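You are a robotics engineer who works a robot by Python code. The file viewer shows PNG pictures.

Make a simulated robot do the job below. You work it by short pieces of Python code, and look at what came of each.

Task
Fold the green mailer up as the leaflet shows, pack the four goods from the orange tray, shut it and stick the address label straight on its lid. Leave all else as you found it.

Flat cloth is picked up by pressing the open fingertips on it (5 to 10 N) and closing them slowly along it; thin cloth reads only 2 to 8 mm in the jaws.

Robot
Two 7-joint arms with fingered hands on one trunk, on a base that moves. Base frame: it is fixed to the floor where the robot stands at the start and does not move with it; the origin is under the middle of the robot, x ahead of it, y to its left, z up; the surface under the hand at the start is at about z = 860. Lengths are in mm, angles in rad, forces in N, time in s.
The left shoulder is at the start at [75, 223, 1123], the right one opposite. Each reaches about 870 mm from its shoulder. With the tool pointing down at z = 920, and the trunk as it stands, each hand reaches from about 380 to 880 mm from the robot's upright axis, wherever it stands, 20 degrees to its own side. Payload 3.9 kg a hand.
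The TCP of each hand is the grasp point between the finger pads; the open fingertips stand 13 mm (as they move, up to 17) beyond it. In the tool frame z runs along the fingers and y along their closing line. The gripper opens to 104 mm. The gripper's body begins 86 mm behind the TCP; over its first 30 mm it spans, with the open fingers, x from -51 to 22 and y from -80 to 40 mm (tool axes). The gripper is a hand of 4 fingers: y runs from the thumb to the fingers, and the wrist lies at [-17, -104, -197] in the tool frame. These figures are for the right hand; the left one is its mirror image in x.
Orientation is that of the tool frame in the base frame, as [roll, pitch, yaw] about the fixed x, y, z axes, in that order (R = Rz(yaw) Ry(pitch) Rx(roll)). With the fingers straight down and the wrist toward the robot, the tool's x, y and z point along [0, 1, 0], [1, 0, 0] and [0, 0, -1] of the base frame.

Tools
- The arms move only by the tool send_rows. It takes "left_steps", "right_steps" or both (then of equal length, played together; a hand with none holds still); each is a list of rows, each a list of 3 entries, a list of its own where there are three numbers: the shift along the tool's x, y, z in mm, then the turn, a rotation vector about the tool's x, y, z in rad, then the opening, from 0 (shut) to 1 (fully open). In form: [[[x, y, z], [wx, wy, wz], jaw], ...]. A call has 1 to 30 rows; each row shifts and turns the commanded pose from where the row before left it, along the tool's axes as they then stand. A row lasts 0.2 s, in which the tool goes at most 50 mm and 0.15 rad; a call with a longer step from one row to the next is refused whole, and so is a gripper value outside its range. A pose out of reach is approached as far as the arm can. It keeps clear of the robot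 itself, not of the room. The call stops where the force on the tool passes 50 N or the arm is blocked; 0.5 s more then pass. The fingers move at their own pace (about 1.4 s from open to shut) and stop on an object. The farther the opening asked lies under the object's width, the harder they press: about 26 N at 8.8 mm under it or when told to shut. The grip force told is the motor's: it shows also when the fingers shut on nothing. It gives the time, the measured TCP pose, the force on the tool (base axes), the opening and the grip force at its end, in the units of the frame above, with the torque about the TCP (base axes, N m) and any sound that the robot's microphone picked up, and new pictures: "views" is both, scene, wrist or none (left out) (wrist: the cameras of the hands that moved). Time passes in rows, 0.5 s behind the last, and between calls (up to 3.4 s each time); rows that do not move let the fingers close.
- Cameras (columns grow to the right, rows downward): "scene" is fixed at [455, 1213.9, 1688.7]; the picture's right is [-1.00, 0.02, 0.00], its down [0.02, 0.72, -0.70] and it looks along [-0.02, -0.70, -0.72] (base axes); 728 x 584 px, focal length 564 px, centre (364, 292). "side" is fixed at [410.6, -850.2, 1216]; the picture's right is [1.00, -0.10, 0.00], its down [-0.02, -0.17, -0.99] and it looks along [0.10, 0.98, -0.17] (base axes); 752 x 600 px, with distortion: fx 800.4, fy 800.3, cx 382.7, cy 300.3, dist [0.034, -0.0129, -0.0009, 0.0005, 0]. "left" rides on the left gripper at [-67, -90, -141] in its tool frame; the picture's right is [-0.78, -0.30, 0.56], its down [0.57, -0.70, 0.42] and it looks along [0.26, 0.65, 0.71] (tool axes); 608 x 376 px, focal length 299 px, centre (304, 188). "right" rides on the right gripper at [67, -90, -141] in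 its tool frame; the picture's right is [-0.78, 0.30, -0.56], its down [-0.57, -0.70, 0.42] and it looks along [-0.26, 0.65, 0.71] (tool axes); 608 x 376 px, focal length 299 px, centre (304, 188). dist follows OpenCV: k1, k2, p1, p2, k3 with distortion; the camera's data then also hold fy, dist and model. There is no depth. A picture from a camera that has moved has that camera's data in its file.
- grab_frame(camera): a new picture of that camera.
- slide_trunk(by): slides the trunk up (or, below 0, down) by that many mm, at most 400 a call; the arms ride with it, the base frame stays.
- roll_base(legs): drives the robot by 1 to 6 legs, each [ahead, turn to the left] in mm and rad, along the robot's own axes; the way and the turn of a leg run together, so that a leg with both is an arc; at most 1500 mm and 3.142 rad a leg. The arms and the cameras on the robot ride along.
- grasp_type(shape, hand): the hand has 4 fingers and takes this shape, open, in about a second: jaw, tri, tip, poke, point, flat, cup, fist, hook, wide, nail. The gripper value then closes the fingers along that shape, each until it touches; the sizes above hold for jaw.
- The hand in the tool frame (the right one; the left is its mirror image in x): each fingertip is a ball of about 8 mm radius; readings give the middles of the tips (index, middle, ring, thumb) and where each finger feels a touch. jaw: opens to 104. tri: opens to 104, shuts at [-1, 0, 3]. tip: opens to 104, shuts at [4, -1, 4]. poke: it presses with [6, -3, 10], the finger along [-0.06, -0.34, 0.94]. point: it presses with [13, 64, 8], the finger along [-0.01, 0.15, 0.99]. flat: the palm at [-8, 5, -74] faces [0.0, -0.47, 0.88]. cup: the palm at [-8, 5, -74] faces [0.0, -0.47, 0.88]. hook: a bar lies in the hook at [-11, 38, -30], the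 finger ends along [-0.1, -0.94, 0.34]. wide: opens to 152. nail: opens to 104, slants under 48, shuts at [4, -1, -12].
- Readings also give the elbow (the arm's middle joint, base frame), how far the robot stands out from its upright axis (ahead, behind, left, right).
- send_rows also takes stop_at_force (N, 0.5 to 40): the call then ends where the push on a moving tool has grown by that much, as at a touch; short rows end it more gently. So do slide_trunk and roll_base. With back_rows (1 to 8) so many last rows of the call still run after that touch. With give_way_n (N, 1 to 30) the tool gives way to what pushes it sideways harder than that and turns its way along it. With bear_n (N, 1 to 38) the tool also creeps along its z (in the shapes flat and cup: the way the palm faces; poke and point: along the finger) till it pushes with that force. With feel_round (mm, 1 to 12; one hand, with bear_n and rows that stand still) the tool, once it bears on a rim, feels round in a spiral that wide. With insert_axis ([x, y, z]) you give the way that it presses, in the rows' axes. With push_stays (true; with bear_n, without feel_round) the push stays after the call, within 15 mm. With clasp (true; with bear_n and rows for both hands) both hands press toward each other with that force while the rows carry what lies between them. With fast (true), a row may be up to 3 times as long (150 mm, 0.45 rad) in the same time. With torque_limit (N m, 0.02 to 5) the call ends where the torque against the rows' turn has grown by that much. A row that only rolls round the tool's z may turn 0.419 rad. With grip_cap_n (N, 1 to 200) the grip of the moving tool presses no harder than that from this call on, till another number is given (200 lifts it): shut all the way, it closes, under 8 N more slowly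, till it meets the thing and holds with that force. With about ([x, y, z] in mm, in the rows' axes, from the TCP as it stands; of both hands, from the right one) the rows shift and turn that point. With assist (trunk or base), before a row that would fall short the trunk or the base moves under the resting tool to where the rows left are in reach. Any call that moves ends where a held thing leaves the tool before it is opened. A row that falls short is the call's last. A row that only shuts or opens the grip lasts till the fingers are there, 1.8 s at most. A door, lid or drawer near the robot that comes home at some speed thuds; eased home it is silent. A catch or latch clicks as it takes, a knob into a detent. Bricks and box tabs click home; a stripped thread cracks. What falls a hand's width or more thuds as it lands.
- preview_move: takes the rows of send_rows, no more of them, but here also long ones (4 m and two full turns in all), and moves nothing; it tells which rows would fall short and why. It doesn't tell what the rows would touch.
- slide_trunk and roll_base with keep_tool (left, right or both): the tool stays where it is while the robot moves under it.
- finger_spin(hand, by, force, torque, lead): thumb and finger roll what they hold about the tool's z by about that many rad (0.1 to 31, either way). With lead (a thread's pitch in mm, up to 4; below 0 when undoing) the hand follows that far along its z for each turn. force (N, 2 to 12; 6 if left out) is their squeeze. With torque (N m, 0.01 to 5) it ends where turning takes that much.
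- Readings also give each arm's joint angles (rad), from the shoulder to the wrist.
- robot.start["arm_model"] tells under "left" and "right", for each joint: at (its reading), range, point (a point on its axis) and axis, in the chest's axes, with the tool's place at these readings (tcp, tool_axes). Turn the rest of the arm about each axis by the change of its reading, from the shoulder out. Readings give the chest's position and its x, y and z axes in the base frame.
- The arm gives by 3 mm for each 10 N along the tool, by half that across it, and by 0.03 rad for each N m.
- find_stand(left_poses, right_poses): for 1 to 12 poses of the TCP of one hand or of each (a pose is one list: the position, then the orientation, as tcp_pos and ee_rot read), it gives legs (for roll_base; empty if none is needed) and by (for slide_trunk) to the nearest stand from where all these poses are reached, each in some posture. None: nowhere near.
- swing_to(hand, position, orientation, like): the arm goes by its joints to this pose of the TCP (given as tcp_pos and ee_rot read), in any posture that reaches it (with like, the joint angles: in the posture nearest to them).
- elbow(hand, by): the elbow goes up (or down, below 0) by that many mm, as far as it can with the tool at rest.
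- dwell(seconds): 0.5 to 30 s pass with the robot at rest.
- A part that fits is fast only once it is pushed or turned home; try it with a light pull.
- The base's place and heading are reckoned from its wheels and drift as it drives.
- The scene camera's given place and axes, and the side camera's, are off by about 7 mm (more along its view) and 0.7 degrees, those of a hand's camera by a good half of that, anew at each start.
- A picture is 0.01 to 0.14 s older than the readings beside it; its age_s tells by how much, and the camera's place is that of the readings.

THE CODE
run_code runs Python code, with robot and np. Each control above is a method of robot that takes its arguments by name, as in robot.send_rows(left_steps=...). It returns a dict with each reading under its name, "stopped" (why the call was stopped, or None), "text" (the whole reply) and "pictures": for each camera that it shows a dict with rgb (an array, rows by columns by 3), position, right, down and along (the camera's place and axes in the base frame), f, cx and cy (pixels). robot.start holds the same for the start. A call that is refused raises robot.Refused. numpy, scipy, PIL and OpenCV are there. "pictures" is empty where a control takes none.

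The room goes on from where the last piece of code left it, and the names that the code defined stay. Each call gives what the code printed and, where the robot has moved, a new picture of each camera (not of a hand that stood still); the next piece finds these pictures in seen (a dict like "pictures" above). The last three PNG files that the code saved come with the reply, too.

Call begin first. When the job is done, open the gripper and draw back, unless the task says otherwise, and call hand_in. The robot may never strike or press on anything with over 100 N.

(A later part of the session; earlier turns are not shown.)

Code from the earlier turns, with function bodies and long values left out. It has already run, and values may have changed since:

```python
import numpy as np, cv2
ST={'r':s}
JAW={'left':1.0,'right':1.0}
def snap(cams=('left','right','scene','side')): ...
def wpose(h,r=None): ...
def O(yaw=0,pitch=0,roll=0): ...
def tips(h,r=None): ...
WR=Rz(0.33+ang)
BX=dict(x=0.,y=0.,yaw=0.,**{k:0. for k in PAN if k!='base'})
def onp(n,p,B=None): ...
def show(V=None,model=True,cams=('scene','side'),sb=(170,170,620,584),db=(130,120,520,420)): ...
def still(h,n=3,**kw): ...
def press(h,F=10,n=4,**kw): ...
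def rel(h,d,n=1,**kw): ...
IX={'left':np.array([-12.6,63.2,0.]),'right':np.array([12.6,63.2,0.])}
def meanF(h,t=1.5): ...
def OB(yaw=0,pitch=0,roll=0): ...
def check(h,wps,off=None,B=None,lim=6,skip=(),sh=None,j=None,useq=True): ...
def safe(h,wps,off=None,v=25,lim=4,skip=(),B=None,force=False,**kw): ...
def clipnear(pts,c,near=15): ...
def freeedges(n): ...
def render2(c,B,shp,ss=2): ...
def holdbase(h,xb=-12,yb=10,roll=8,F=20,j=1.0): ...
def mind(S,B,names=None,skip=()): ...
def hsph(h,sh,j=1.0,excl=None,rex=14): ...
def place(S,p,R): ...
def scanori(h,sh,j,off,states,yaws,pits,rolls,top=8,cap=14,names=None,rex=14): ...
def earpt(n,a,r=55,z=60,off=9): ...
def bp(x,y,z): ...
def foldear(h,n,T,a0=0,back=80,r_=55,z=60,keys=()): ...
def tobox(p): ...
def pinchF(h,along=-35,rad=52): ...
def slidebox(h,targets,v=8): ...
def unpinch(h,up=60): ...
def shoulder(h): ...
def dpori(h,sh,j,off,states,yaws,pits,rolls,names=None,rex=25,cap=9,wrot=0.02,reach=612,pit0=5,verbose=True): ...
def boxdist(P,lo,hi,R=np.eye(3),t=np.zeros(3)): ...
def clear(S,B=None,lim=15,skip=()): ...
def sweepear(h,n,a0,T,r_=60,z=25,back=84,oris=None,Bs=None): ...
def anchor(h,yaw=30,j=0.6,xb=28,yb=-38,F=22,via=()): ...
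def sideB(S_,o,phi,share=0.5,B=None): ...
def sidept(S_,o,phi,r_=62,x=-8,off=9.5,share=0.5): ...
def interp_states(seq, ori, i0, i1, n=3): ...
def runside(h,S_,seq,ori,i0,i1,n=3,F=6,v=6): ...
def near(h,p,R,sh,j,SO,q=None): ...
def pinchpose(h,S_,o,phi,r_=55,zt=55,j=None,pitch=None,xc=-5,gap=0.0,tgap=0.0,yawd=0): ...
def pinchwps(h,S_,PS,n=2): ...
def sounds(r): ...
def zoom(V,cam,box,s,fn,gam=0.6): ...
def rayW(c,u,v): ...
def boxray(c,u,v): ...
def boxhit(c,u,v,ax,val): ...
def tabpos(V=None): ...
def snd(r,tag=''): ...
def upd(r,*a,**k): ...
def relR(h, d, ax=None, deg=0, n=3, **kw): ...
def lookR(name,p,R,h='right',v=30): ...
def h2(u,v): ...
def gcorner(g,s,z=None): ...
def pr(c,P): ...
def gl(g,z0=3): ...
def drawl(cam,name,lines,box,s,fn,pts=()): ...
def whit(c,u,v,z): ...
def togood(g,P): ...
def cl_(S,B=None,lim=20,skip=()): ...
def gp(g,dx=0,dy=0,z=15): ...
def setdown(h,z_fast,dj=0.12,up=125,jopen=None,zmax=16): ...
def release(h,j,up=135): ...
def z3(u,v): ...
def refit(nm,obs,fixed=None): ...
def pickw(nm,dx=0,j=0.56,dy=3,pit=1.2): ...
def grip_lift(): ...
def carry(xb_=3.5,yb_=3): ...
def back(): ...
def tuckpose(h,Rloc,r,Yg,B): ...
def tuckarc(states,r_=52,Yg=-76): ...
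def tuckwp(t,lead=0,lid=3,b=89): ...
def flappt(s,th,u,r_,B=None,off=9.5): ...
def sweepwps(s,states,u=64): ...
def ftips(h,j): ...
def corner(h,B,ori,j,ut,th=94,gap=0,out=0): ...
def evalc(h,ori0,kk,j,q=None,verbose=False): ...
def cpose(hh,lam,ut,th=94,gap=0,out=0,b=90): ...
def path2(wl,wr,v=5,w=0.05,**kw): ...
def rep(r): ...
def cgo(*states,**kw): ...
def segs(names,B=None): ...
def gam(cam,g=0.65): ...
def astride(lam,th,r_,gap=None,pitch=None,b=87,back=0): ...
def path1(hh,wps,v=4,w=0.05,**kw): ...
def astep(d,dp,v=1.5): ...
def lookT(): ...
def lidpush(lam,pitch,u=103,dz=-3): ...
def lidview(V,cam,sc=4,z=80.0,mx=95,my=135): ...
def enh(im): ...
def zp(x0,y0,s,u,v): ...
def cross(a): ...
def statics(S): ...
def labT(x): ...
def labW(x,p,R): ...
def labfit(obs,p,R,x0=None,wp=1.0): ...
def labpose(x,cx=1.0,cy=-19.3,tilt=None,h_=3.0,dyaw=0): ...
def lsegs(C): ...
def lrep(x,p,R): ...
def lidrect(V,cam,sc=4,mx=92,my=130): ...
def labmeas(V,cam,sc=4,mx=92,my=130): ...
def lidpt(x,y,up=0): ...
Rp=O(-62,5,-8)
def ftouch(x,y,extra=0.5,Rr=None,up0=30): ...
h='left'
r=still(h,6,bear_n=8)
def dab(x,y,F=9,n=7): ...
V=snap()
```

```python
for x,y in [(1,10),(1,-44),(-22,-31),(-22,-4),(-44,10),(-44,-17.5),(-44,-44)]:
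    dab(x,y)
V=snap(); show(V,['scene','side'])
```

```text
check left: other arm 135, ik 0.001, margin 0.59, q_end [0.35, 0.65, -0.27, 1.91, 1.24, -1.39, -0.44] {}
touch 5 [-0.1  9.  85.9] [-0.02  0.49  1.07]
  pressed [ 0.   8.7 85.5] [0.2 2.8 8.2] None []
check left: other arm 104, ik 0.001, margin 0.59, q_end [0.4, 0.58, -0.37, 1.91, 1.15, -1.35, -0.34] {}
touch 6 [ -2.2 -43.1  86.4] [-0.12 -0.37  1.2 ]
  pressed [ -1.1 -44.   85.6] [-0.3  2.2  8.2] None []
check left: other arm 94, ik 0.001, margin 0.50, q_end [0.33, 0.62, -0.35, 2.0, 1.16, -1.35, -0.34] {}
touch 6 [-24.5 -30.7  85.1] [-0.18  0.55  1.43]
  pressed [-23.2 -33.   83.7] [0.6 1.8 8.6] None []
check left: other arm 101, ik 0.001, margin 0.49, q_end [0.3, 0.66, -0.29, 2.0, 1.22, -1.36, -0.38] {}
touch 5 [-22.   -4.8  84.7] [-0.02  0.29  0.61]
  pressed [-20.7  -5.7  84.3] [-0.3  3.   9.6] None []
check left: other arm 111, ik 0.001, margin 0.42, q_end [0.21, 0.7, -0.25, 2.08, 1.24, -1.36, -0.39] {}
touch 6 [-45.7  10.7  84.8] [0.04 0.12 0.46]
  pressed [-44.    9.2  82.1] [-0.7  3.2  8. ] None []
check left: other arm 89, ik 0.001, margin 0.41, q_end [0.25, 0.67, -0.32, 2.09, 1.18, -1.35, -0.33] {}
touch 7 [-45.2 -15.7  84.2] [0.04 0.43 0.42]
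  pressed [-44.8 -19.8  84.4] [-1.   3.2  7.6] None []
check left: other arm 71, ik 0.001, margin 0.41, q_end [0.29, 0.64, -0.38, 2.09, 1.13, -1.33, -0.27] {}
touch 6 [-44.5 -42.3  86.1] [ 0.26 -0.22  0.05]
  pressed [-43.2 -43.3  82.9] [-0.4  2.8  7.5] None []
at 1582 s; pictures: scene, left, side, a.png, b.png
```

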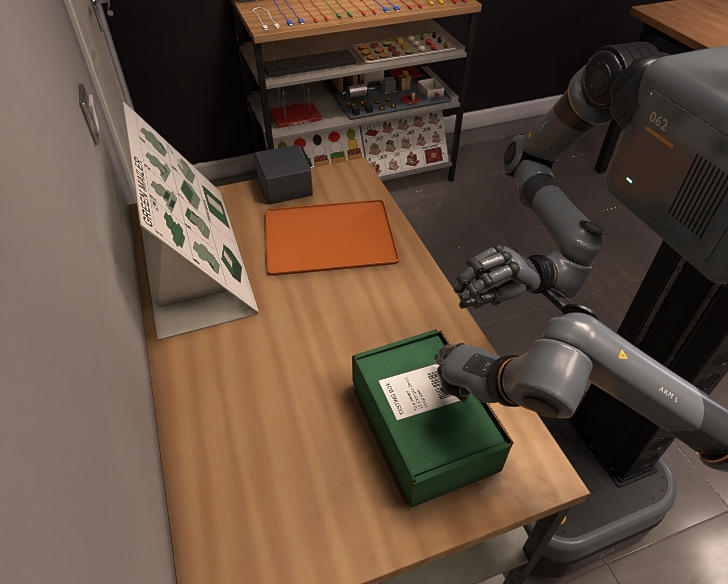

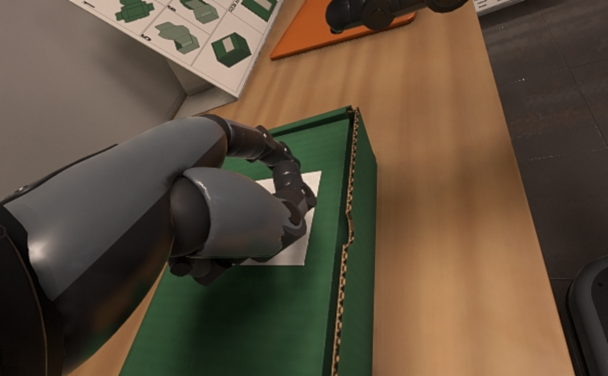

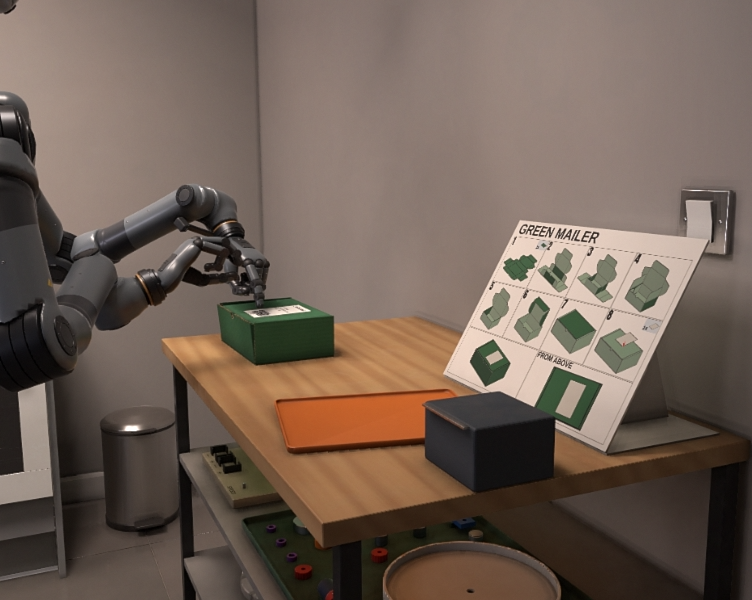

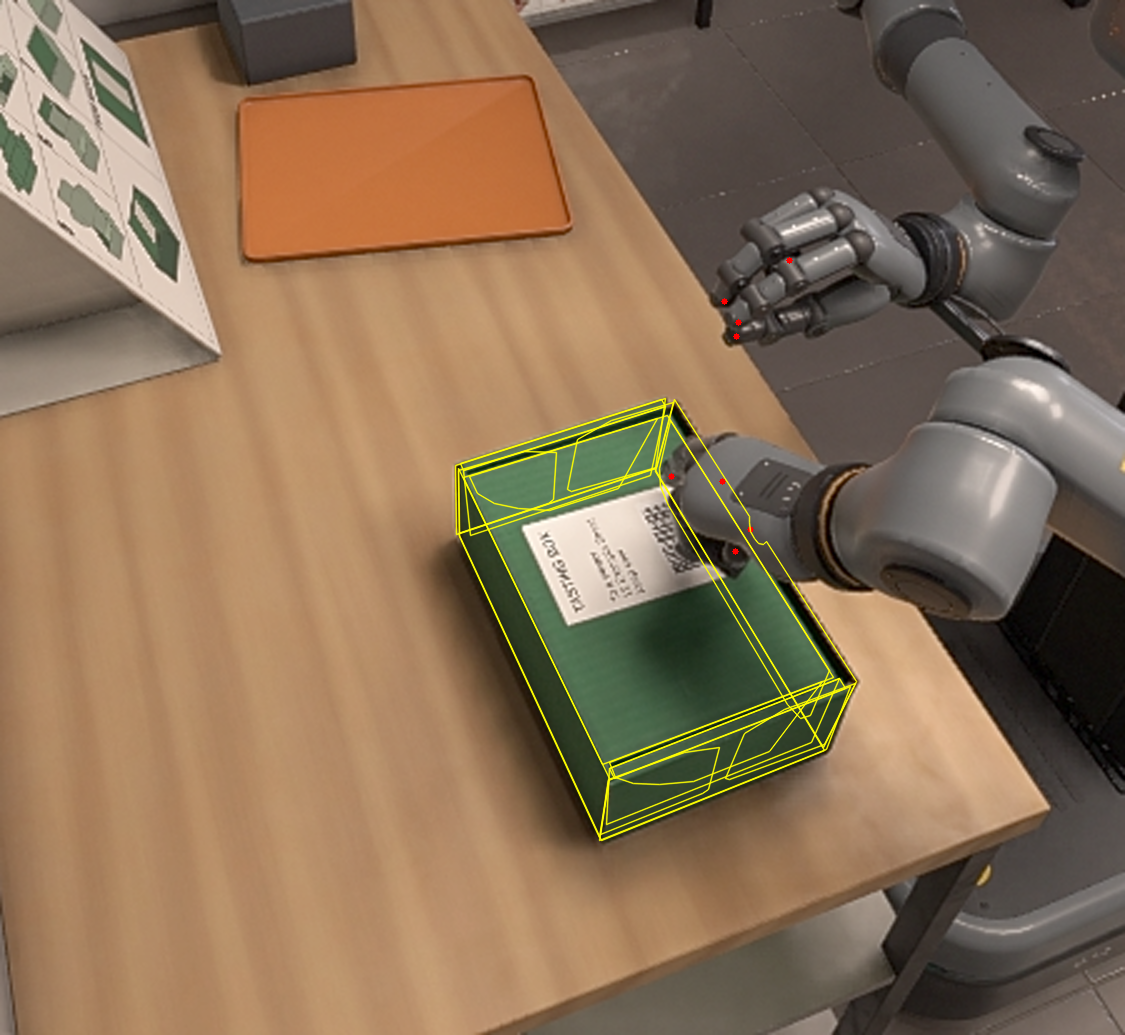

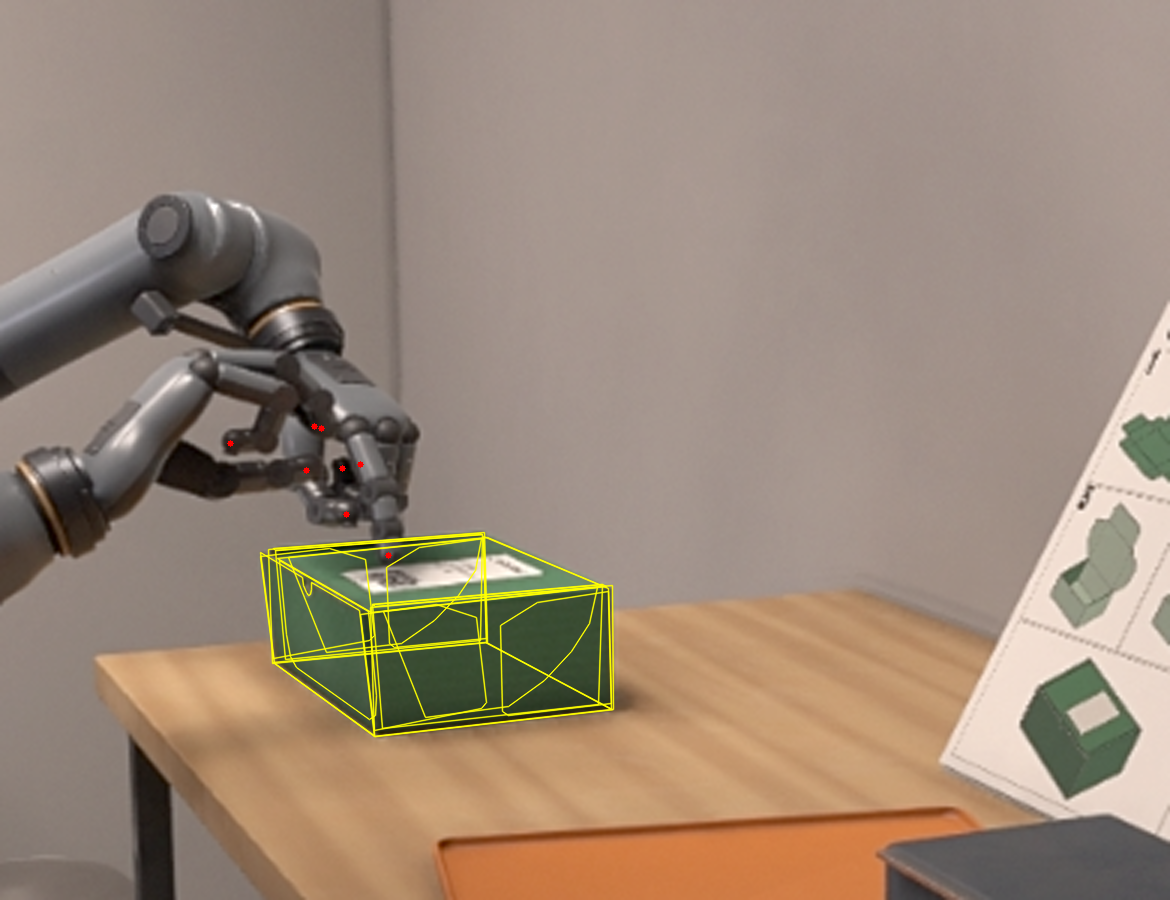

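```python
rel(h,[0,0,25],3)
safe('left',[(bp(85,57,141),O(-62,-5,-5))],off=IX['left'],v=20,lim=4)
robot.dwell(seconds=1.0)
V=snap()
im=labmeas(V,'left')
from PIL import Image
Image.fromarray(im).save('lab.png')
Image.fromarray(V['left']['rgb']).resize((1216,752),Image.LANCZOS).save('l2.png')
Image.fromarray(V['side']['rgb'][270:380,200:360]).resize((1280,880),Image.LANCZOS).save('s2.png')
```

```text
check left: other arm 74, ik 0.000, margin 0.43, q_end [0.73, 0.7, -0.35, 1.55, 1.29, -1.54, -0.48] {}
left {'L': (-1.88, 22.9), 'R': (-2.1, -54.6), 'far': (-1.67, 60.4), 'near': (-1.56, -55.5)}
at 1586 s; pictures: scene, left, side, lab.png, l2.png, s2.png
```

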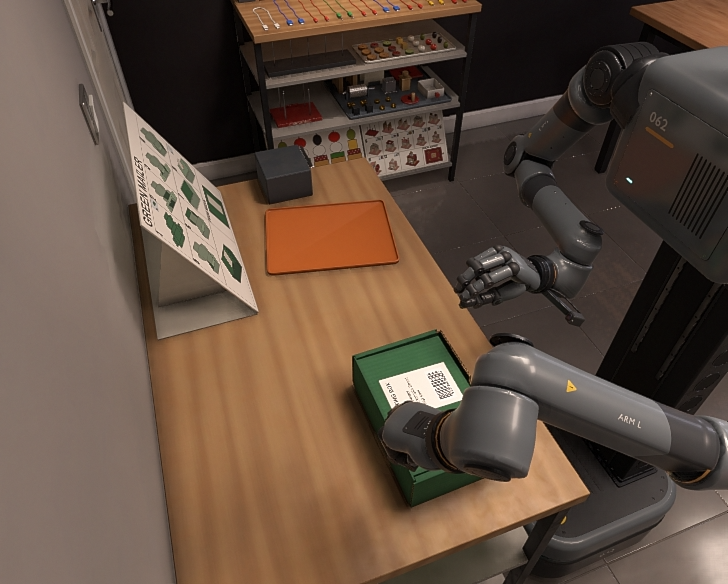

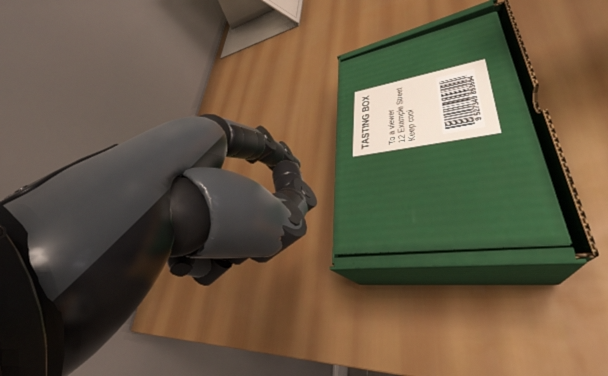

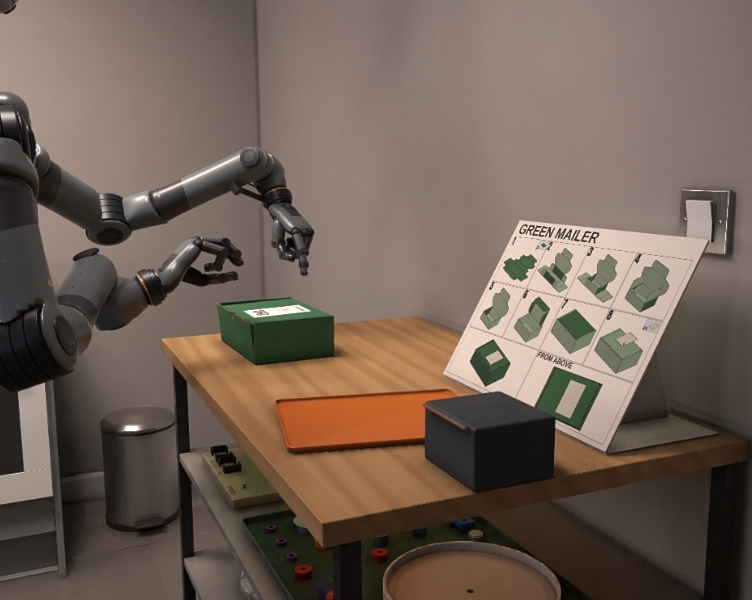

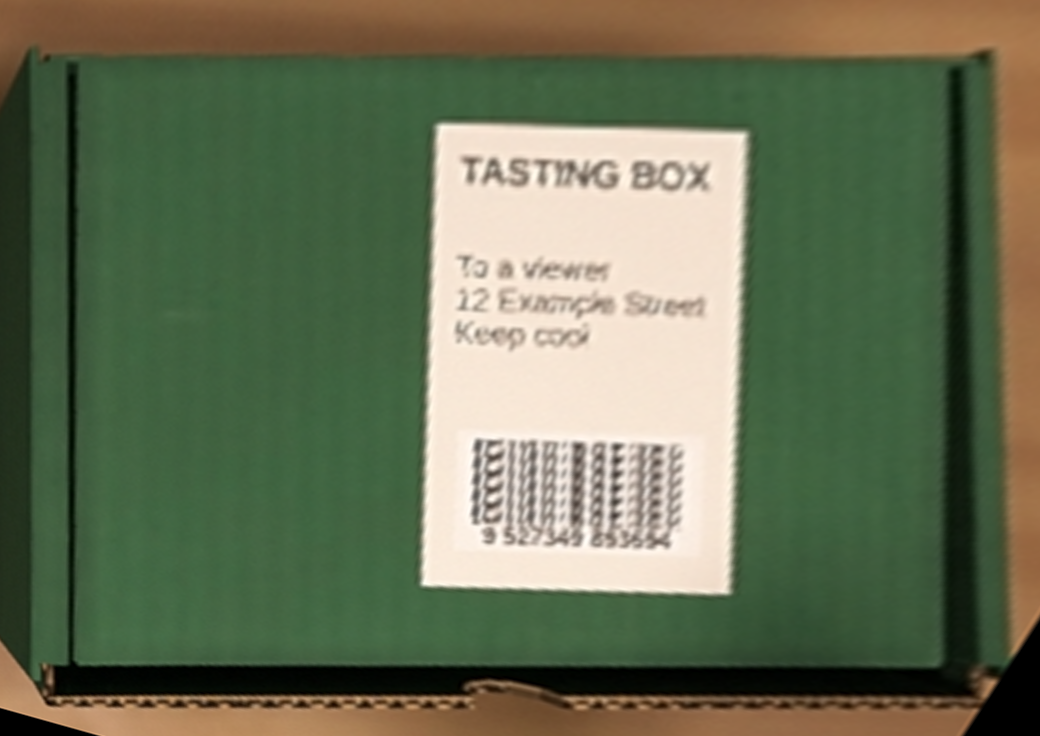

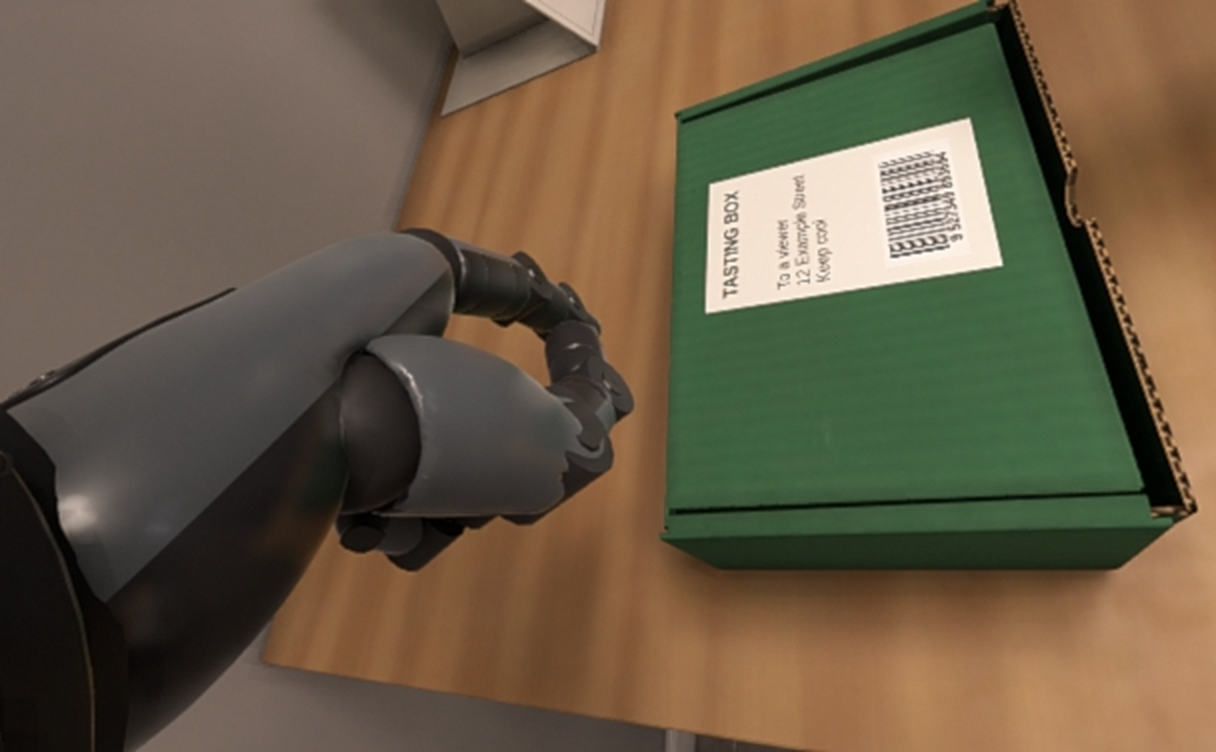

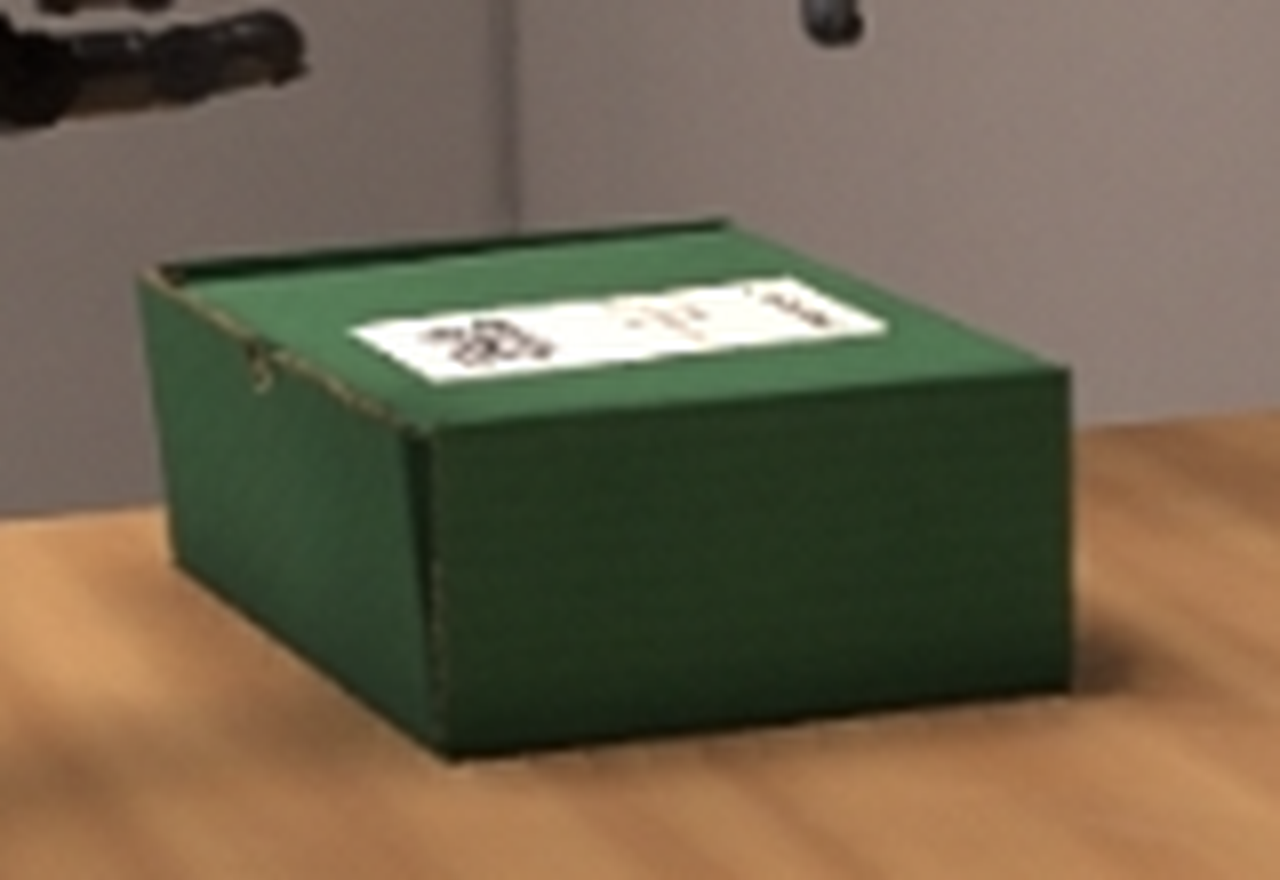

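```python
print(IX, JAW)
print(np.round(tips('right'),1), np.round(wpose('right')[0],1))
print(ST['r']['right_fingertips'])
```

```text
{'left': array([-12.6,  63.2,   0. ]), 'right': array([12.6, 63.2,  0. ])} {'left': 1.0, 'right': 0.1}
[[ -97.9   -9.6  187.6]
 [ -97.8  -28.7  188.3]
 [-157.3  -50.8  185. ]
 [-105.5  -19.4  162.4]] [-104.9  -18.5  176.5]
[[8.2, 12.9, 4.2], [-10.9, 12.9, 3.3], [-30.1, -6.9, -53.9], [-0.6, -13.8, 3.2]]
at 1586 s; pictures: none, as the robot has not moved
```

```python
offR=np.array([-1.3,12.9,3.8])
for pit in (40,50,58):
    Rw=OB(8,pit,0)
    print(pit)
    check('right',[(bp(-125,-50,120),Rw),(bp(-110,-45,60),Rw),(bp(-93,-45,60),Rw)],off=offR,lim=8)
check('left',[(lidpt(25,50,30),Rp),(lidpt(25,50,3),Rp)],off=IX['left'],lim=1)
print(np.round(tobox(onp('F',[0,0,0])),1))
```

```text
40
check right: other arm 192, ik 0.001, margin 0.04, q_end [0.07, 0.53, -0.94, 2.26, 2.37, 1.08, -2.02] {'F': (-6, 2, [-89, -3, 76, 10]), 'lid': (4, 2, [-89, -3, 76, 10]), 'tuck': (3, 2, [-89, -3, 76, 10])}
50
check right: other arm 199, ik 0.001, margin 0.08, q_end [0.06, 0.54, -1.04, 2.21, 2.06, 1.03, -1.81] {'F': (-4, 2, [-91, -3, 76, 10]), 'lid': (7, 2, [-91, -3, 76, 10]), 'tuck': (6, 2, [-91, -3, 76, 10])}
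58
check right: other arm 201, ik 0.001, margin 0.14, q_end [0.07, 0.54, -1.12, 2.13, 1.81, 1.05, -1.62] {'F': (-2, 2, [-90, -3, 60, 8]), 'tuck': (6, 2, [-90, -3, 60, 8])}
check left: other arm 175, ik 0.001, margin 0.49, q_end [0.4, 0.7, -0.24, 1.78, 1.34, -1.38, -0.54] {}
[-72.2  -0.  -75.8]
at 1586 s; pictures: none, as the robot has not moved
```

```python
V0=snap()
Rw=OB(8,62,0)
safe('right',[(bp(-128,-55,125),Rw),(bp(-115,-45,64),Rw),(bp(-97,-45,64),Rw)],off=offR,v=15,lim=3)
h='left'
ftouch(25,50)
r=press('left',10,6)
print(np.round(WR.T@np.array(r['left_contact_force']),1))
print(np.round([tobox(t) for t in tips('right')],1))
V=snap(); show(V,['scene','side'])
```

```text
check right: other arm 204, ik 0.001, margin 0.15, q_end [0.07, 0.54, -1.16, 2.1, 1.69, 1.08, -1.54] {'F': (1, 2, [-94, -3, 64, 8])}
Traceback (most recent call last):
  File "code217", line 3, in <module>
    safe('right',[(bp(-128,-55,125),Rw),(bp(-115,-45,64),Rw),(bp(-97,-45,64),Rw)],off=offR,v=15,lim=3)
    ~~~~^^^^^^^^^^^^^^^^^^^^^^^^^^^^^^^^^^^^^^^^^^^^^^^^^^^^^^^^^^^^^^^^^^^^^^^^^^^^^^^^^^^^^^^^^^^^^^
  File "code51", line 13, in safe
    if (w or dm<15) and not force: raise Short('not clear')
                                   ^^^^^^^^^^^^^^^^^^^^^^^^
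Short: not clear
at 1586 s; pictures: none, as the robot has not moved
```

```python
safe('right',[(bp(-128,-55,125),Rw),(bp(-115,-45,64),Rw),(bp(-102,-45,64),Rw)],off=offR,v=15,lim=3)
h='left'
ftouch(25,50)
r=press('left',10,6)
print(np.round(WR.T@np.array(r['left_contact_force']),1))
print(np.round([tobox(t) for t in tips('right')],1))
V=snap(); show(V,['scene','side'])
```

```text
check right: other arm 209, ik 0.001, margin 0.15, q_end [0.07, 0.54, -1.17, 2.11, 1.68, 1.09, -1.55] {}
check left: other arm 142, ik 0.000, margin 0.49, q_end [0.4, 0.71, -0.24, 1.78, 1.34, -1.39, -0.54] {}
touch 6 [22.8 49.4 86.3] [-0.21  0.22  1.11]
[-2.4  3.1  9.9]
[[-103.9  -36.    65.7]
 [-102.1  -55.1   66.2]
 [-158.9  -81.9   75.7]
 [-116.   -46.6   42.6]]
at 1598 s; pictures: scene, right, left, side, a.png, b.png
```

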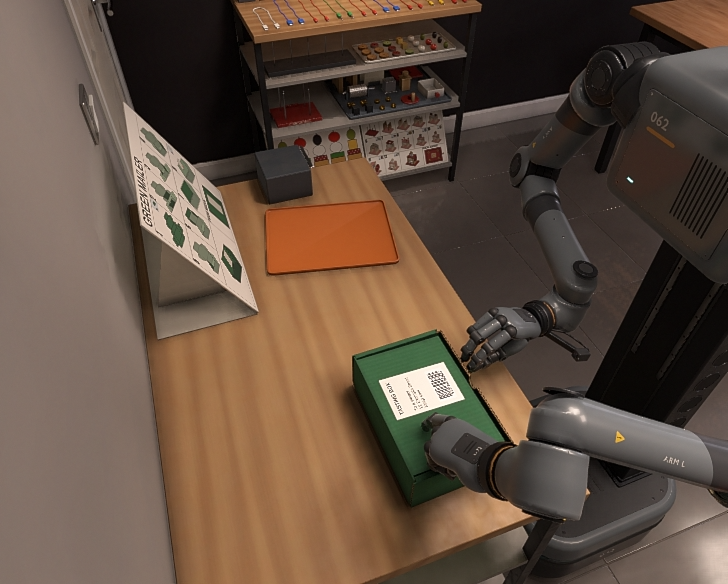

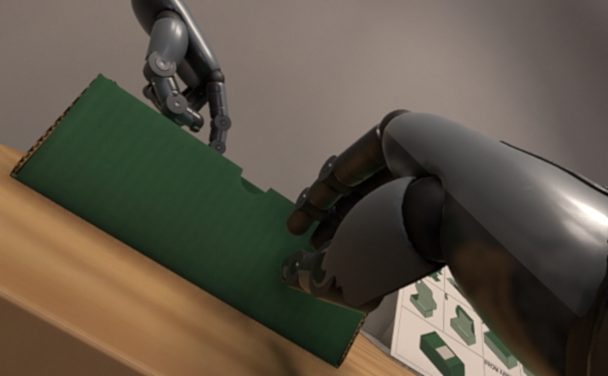

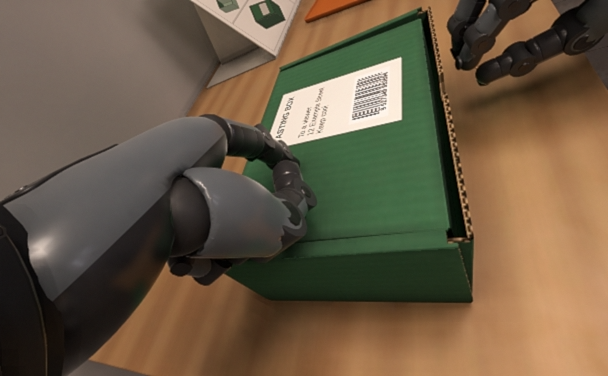

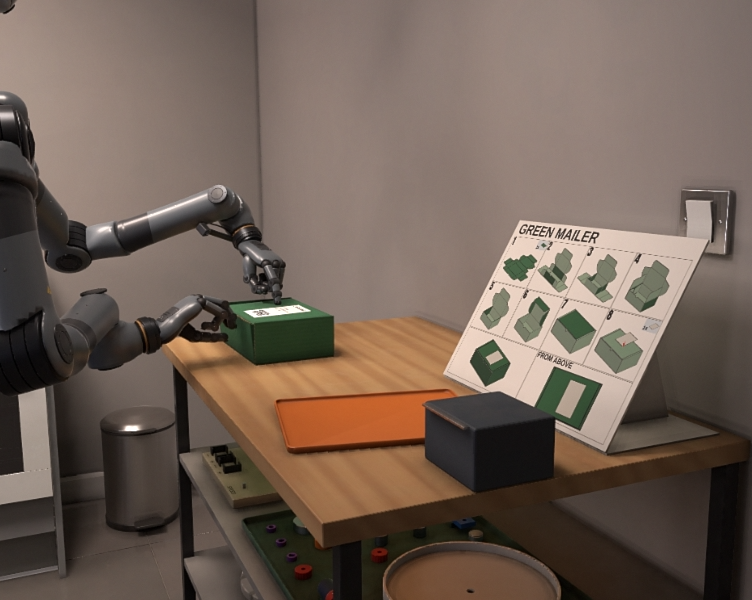

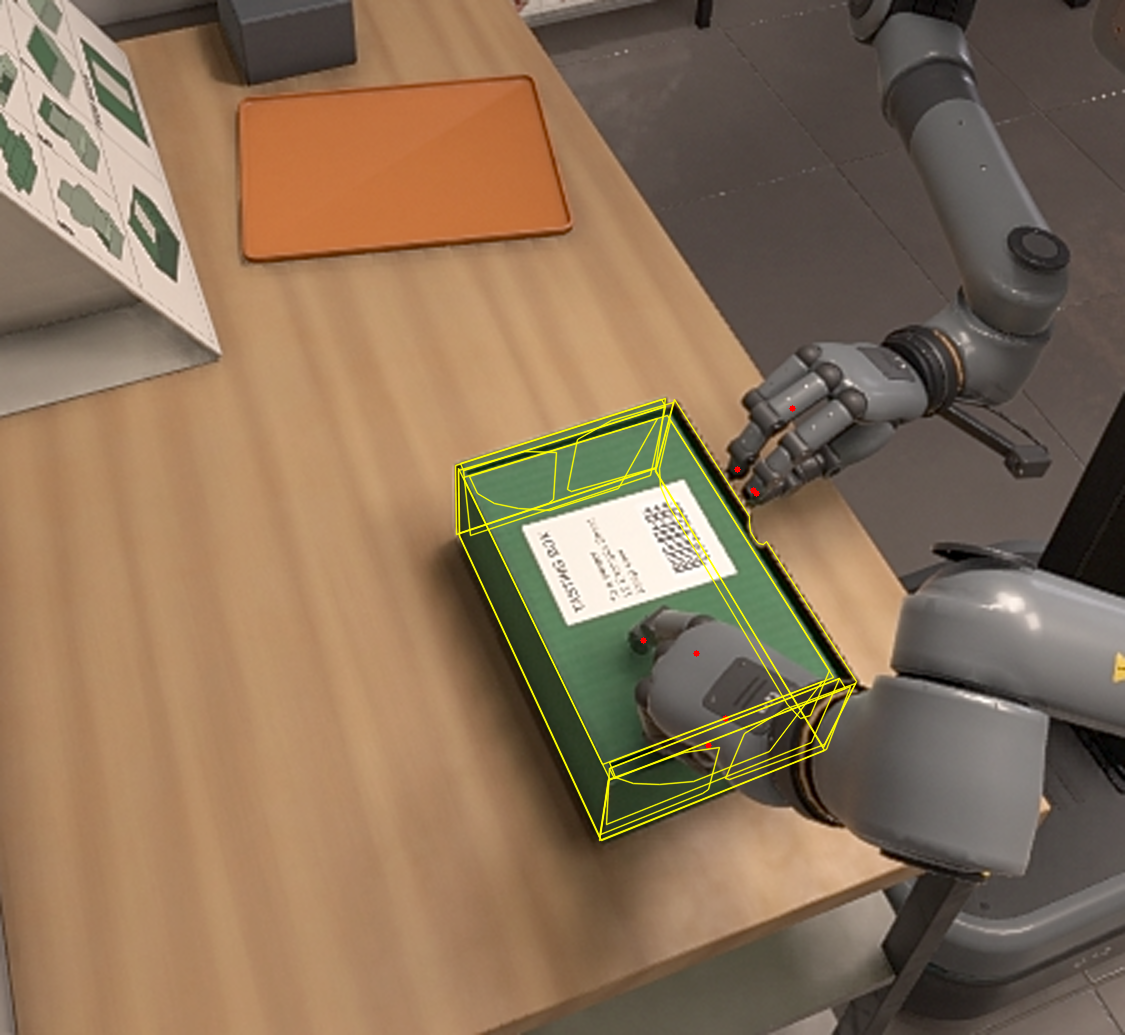

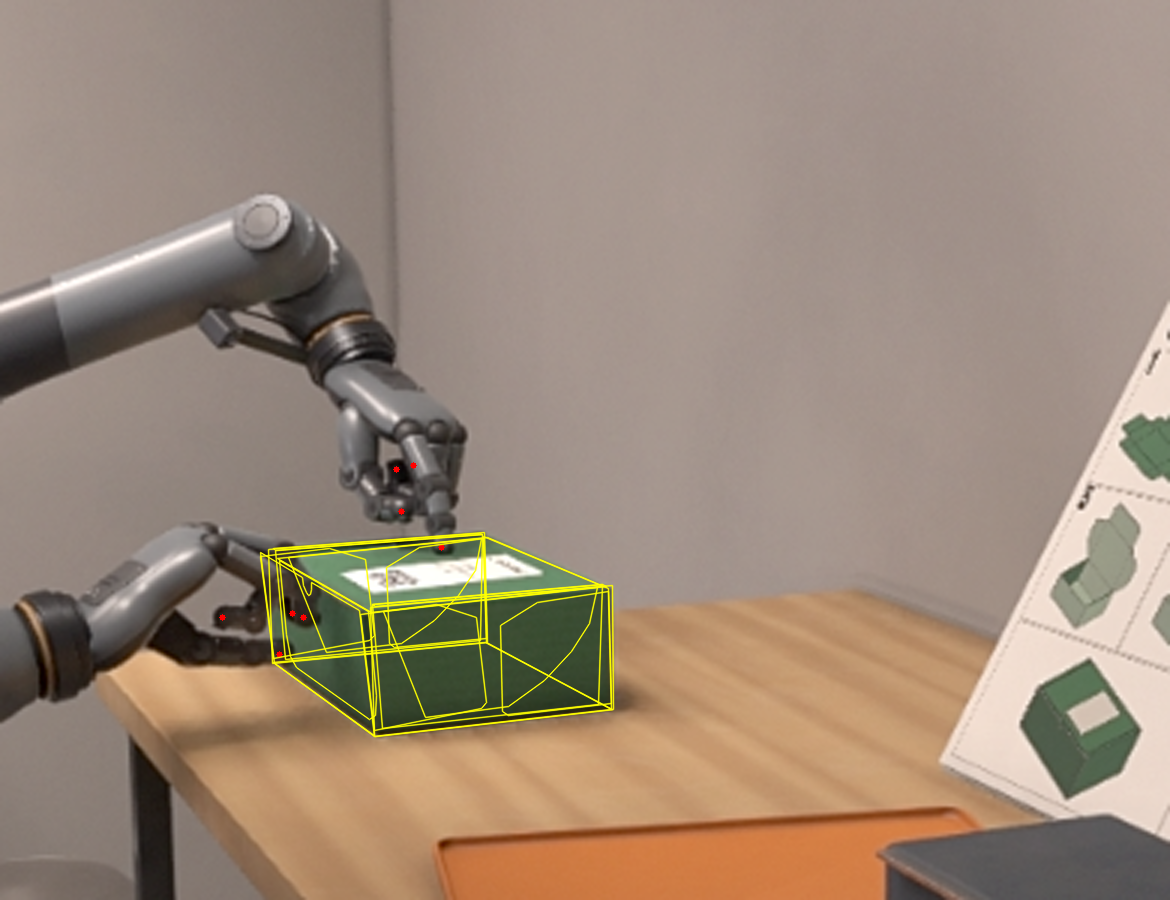

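```python
A=snap()
dx=bp(1,0,0)-bp(0,0,0)
rel('right',dx*6,2)
for i in range(14):
    r=rel('right',dx*1.5,1)
    f=meanF('right',0.6)
    print(i,np.round(tobox(tips('right')[1]),1),np.round(f,1),ST['r'].get('right_touch') is not None)
    if f[0]<-3.0: break
B_=snap()
def crop(V,cam,b,s=4): 
    im=V[cam]['rgb'][b[1]:b[3],b[0]:b[2]]; return cv2.resize(im,None,fx=s,fy=s,interpolation=cv2.INTER_CUBIC)
Image.fromarray(np.hstack([crop(A,'left',(380,0,520,310),3),crop(B_,'left',(380,0,520,310),3)])).save('c.png')
```

```text
0 [-94.1 -56.3  65.7] [-0.2  0.1 -0.2] False
1 [-93.5 -54.9  66.8] [-1.4 -0.5  0.2] True
2 [-91.2 -55.4  65.9] [-1.7  0.4 -1.1] True
3 [-88.6 -54.9  66.4] [-1.8 -0.9 -0.2] True
4 [-87.3 -55.   66.4] [-1.3  0.4  0.3] True
5 [-87.4 -55.5  64.9] [-3.4  0.3  1. ] True
at 1607 s; pictures: scene, right, left, side, c.png
```

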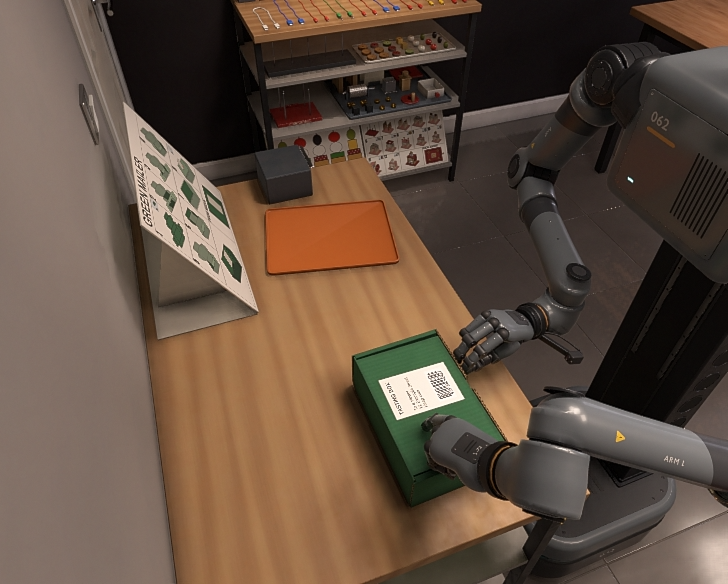

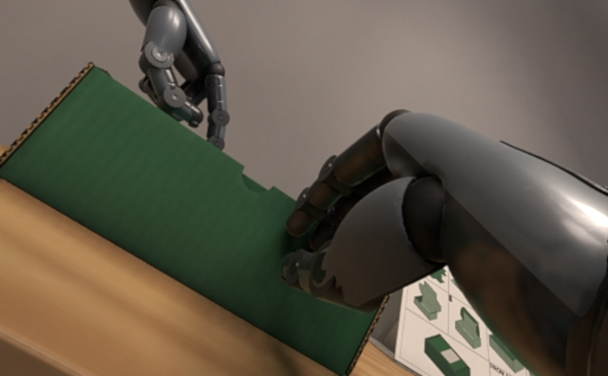

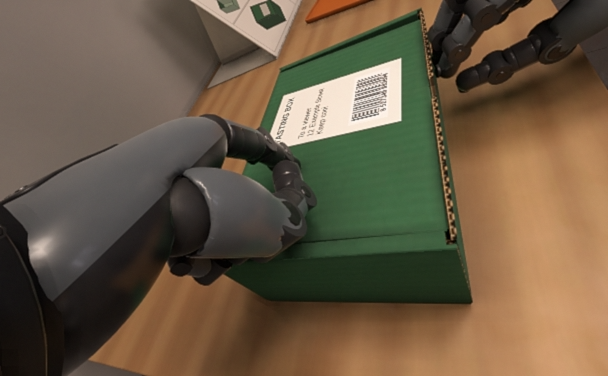

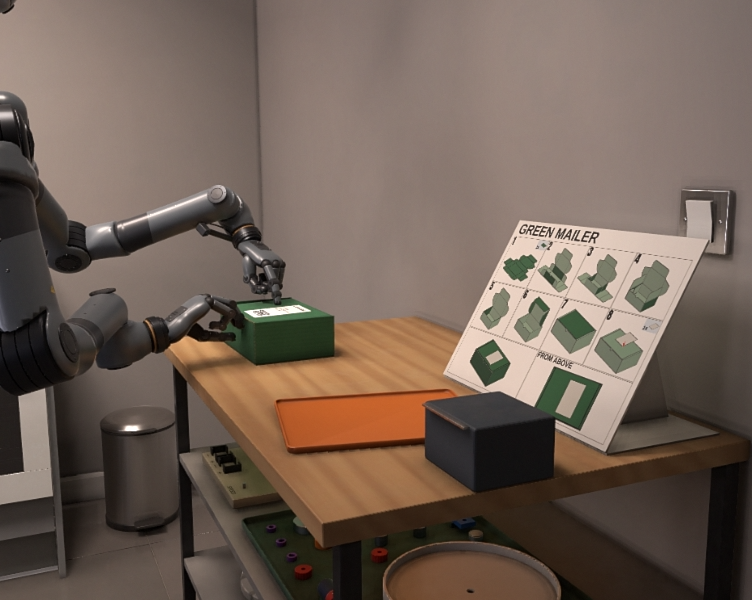

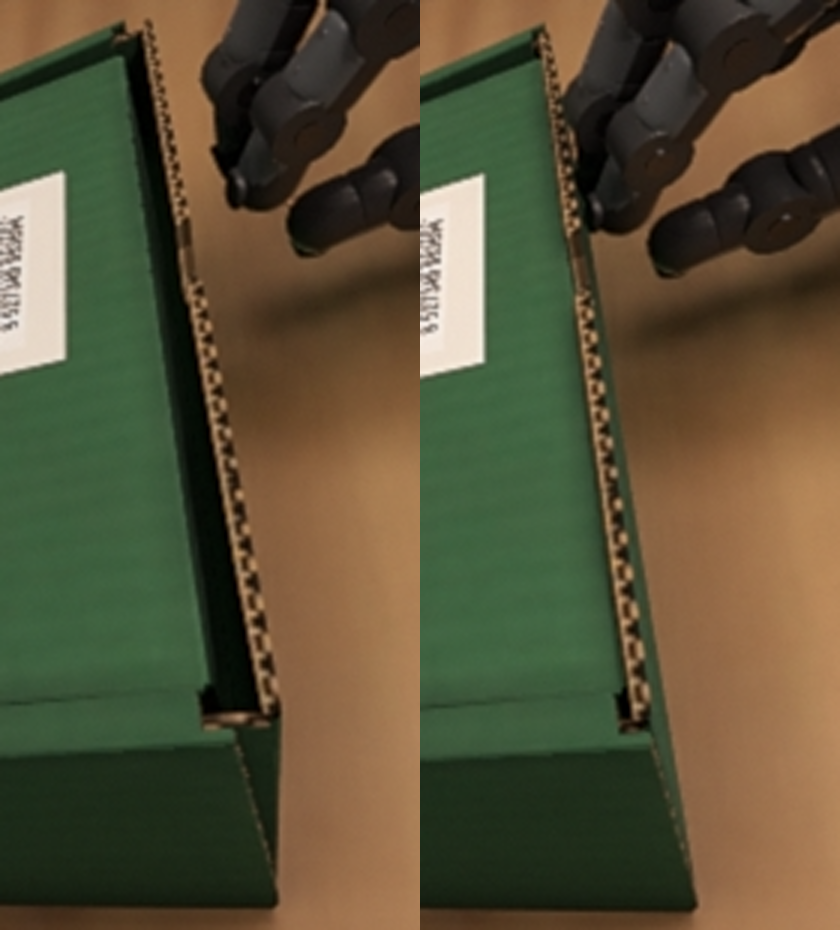

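```python
upd(robot.dwell(seconds=20))
print(np.round(meanF('right',1.0),1))
for i in range(7):
    rel('right',-dx*1.5,2)
    f=meanF('right',0.6)
    print(i,np.round(tobox(tips('right')[1]),1),np.round(f,1),ST['r'].get('right_touch') is not None)
rel('right',-dx*6,2)
C_=snap()
Image.fromarray(np.hstack([crop(X_,'left',(400,0,500,310),3) for X_ in (A,B_,C_)])).save('c.png')
```

```text
[-3.  -0.5 -0.4]
0 [-86.7 -56.3  67.4] [-1.7 -0.2 -0.3] True
1 [-88.3 -55.9  65.7] [0.2 0.3 0.2] False
2 [-91.  -55.   65.3] [-0.   0.3  0.1] False
3 [-91.8 -54.6  65.5] [ 0.2 -0.1 -0. ] False
4 [-93.6 -55.   67.1] [-0.1 -0.1 -0. ] False
5 [-95.4 -55.   66.3] [-0.5  0.2 -0.2] False
6 [-96.2 -56.2  66.8] [ 0.   0.9 -0.4] False
at 1638 s; pictures: scene, right, side, c.png
```

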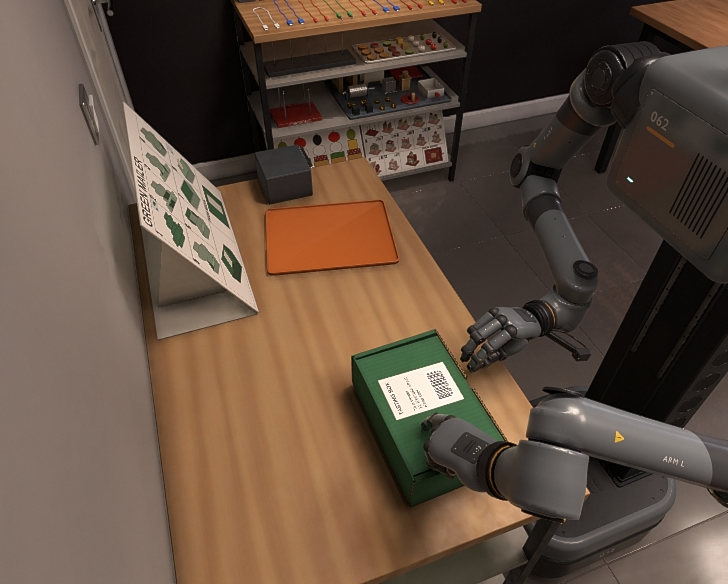

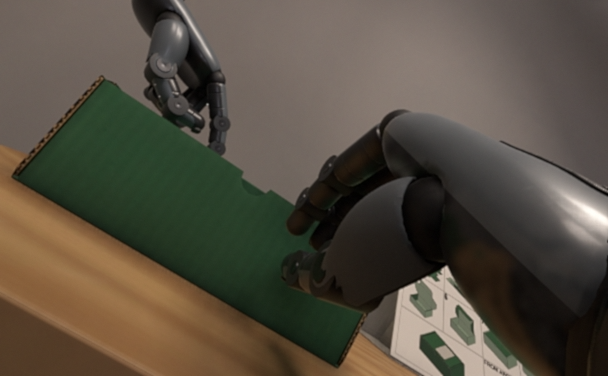

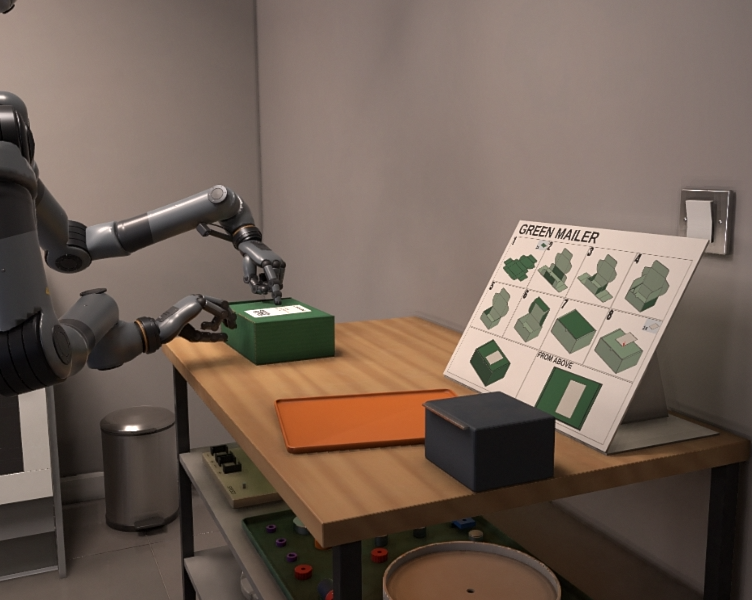

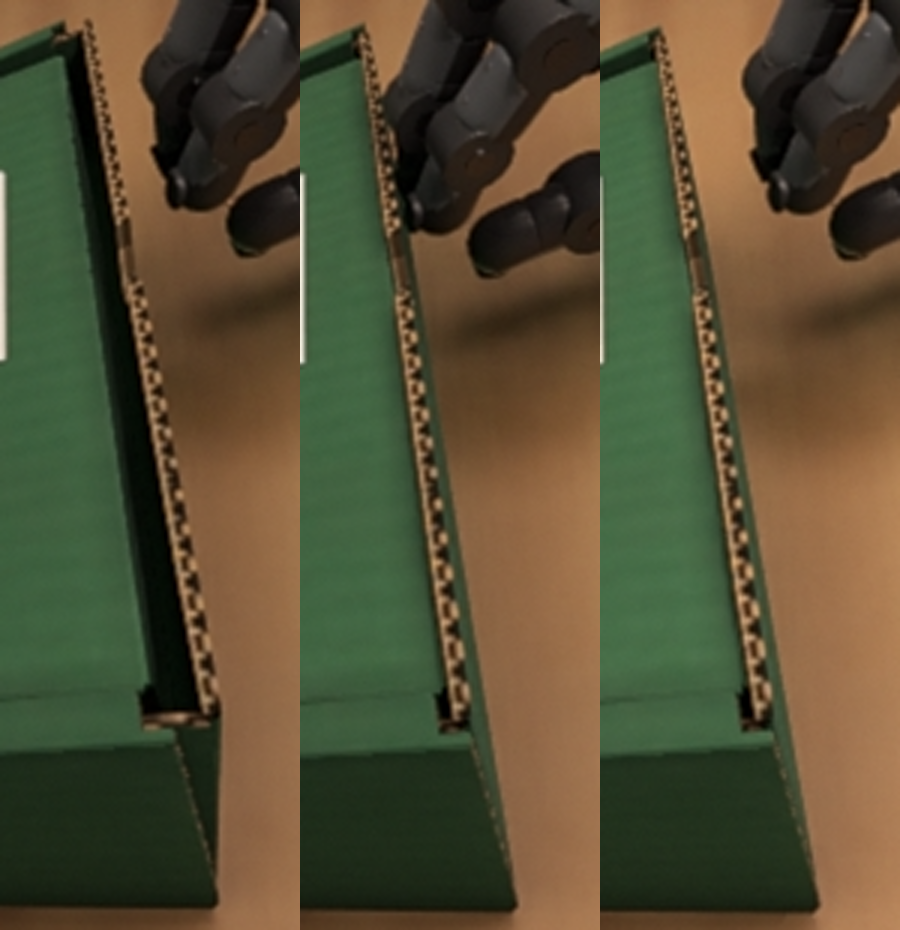

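```python
BX['F']=90
rel('left',[0,0,12],4)
rel('left',[0,0,25],3)
print(np.round(tobox(tips('left')[0]),1), np.round(meanF('left',0.6),1))
safe('right',[(bp(-120,-50,70),Rw),(bp(-125,-90,150),Rw)],off=offR,v=15,lim=3)
safe('left',[(bp(85,57,141),O(-62,-5,-5))],off=IX['left'],v=20,lim=4)
D_=snap()
upd(robot.dwell(seconds=25))
V=snap()
im=labmeas(V,'left')
Image.fromarray(im).save('lab.png')
Image.fromarray(np.hstack([crop(X_,'left',(470,0,608,300),3) for X_ in (D_,V)])).save('l2.png')
Image.fromarray(V['side']['rgb'][270:380,200:360]).resize((1280,880),Image.LANCZOS).save('s2.png')
```

```text
[ 22.6  46.9 114.3] [ 0.2 -0.1 -0.2]
check right: other arm 151, ik 0.001, margin 0.04, q_end [-0.01, 0.75, -1.07, 2.48, 1.83, 1.08, -1.72] {}
check left: other arm 193, ik 0.000, margin 0.47, q_end [0.72, 0.71, -0.35, 1.56, 1.29, -1.53, -0.48] {}
left {'L': (-1.69, 21.6), 'R': (-1.92, -56.6), 'far': (-1.28, 61.2), 'near': (-1.47, -55.4)}
at 1669 s; pictures: scene, right, left, side, lab.png, l2.png, s2.png
```

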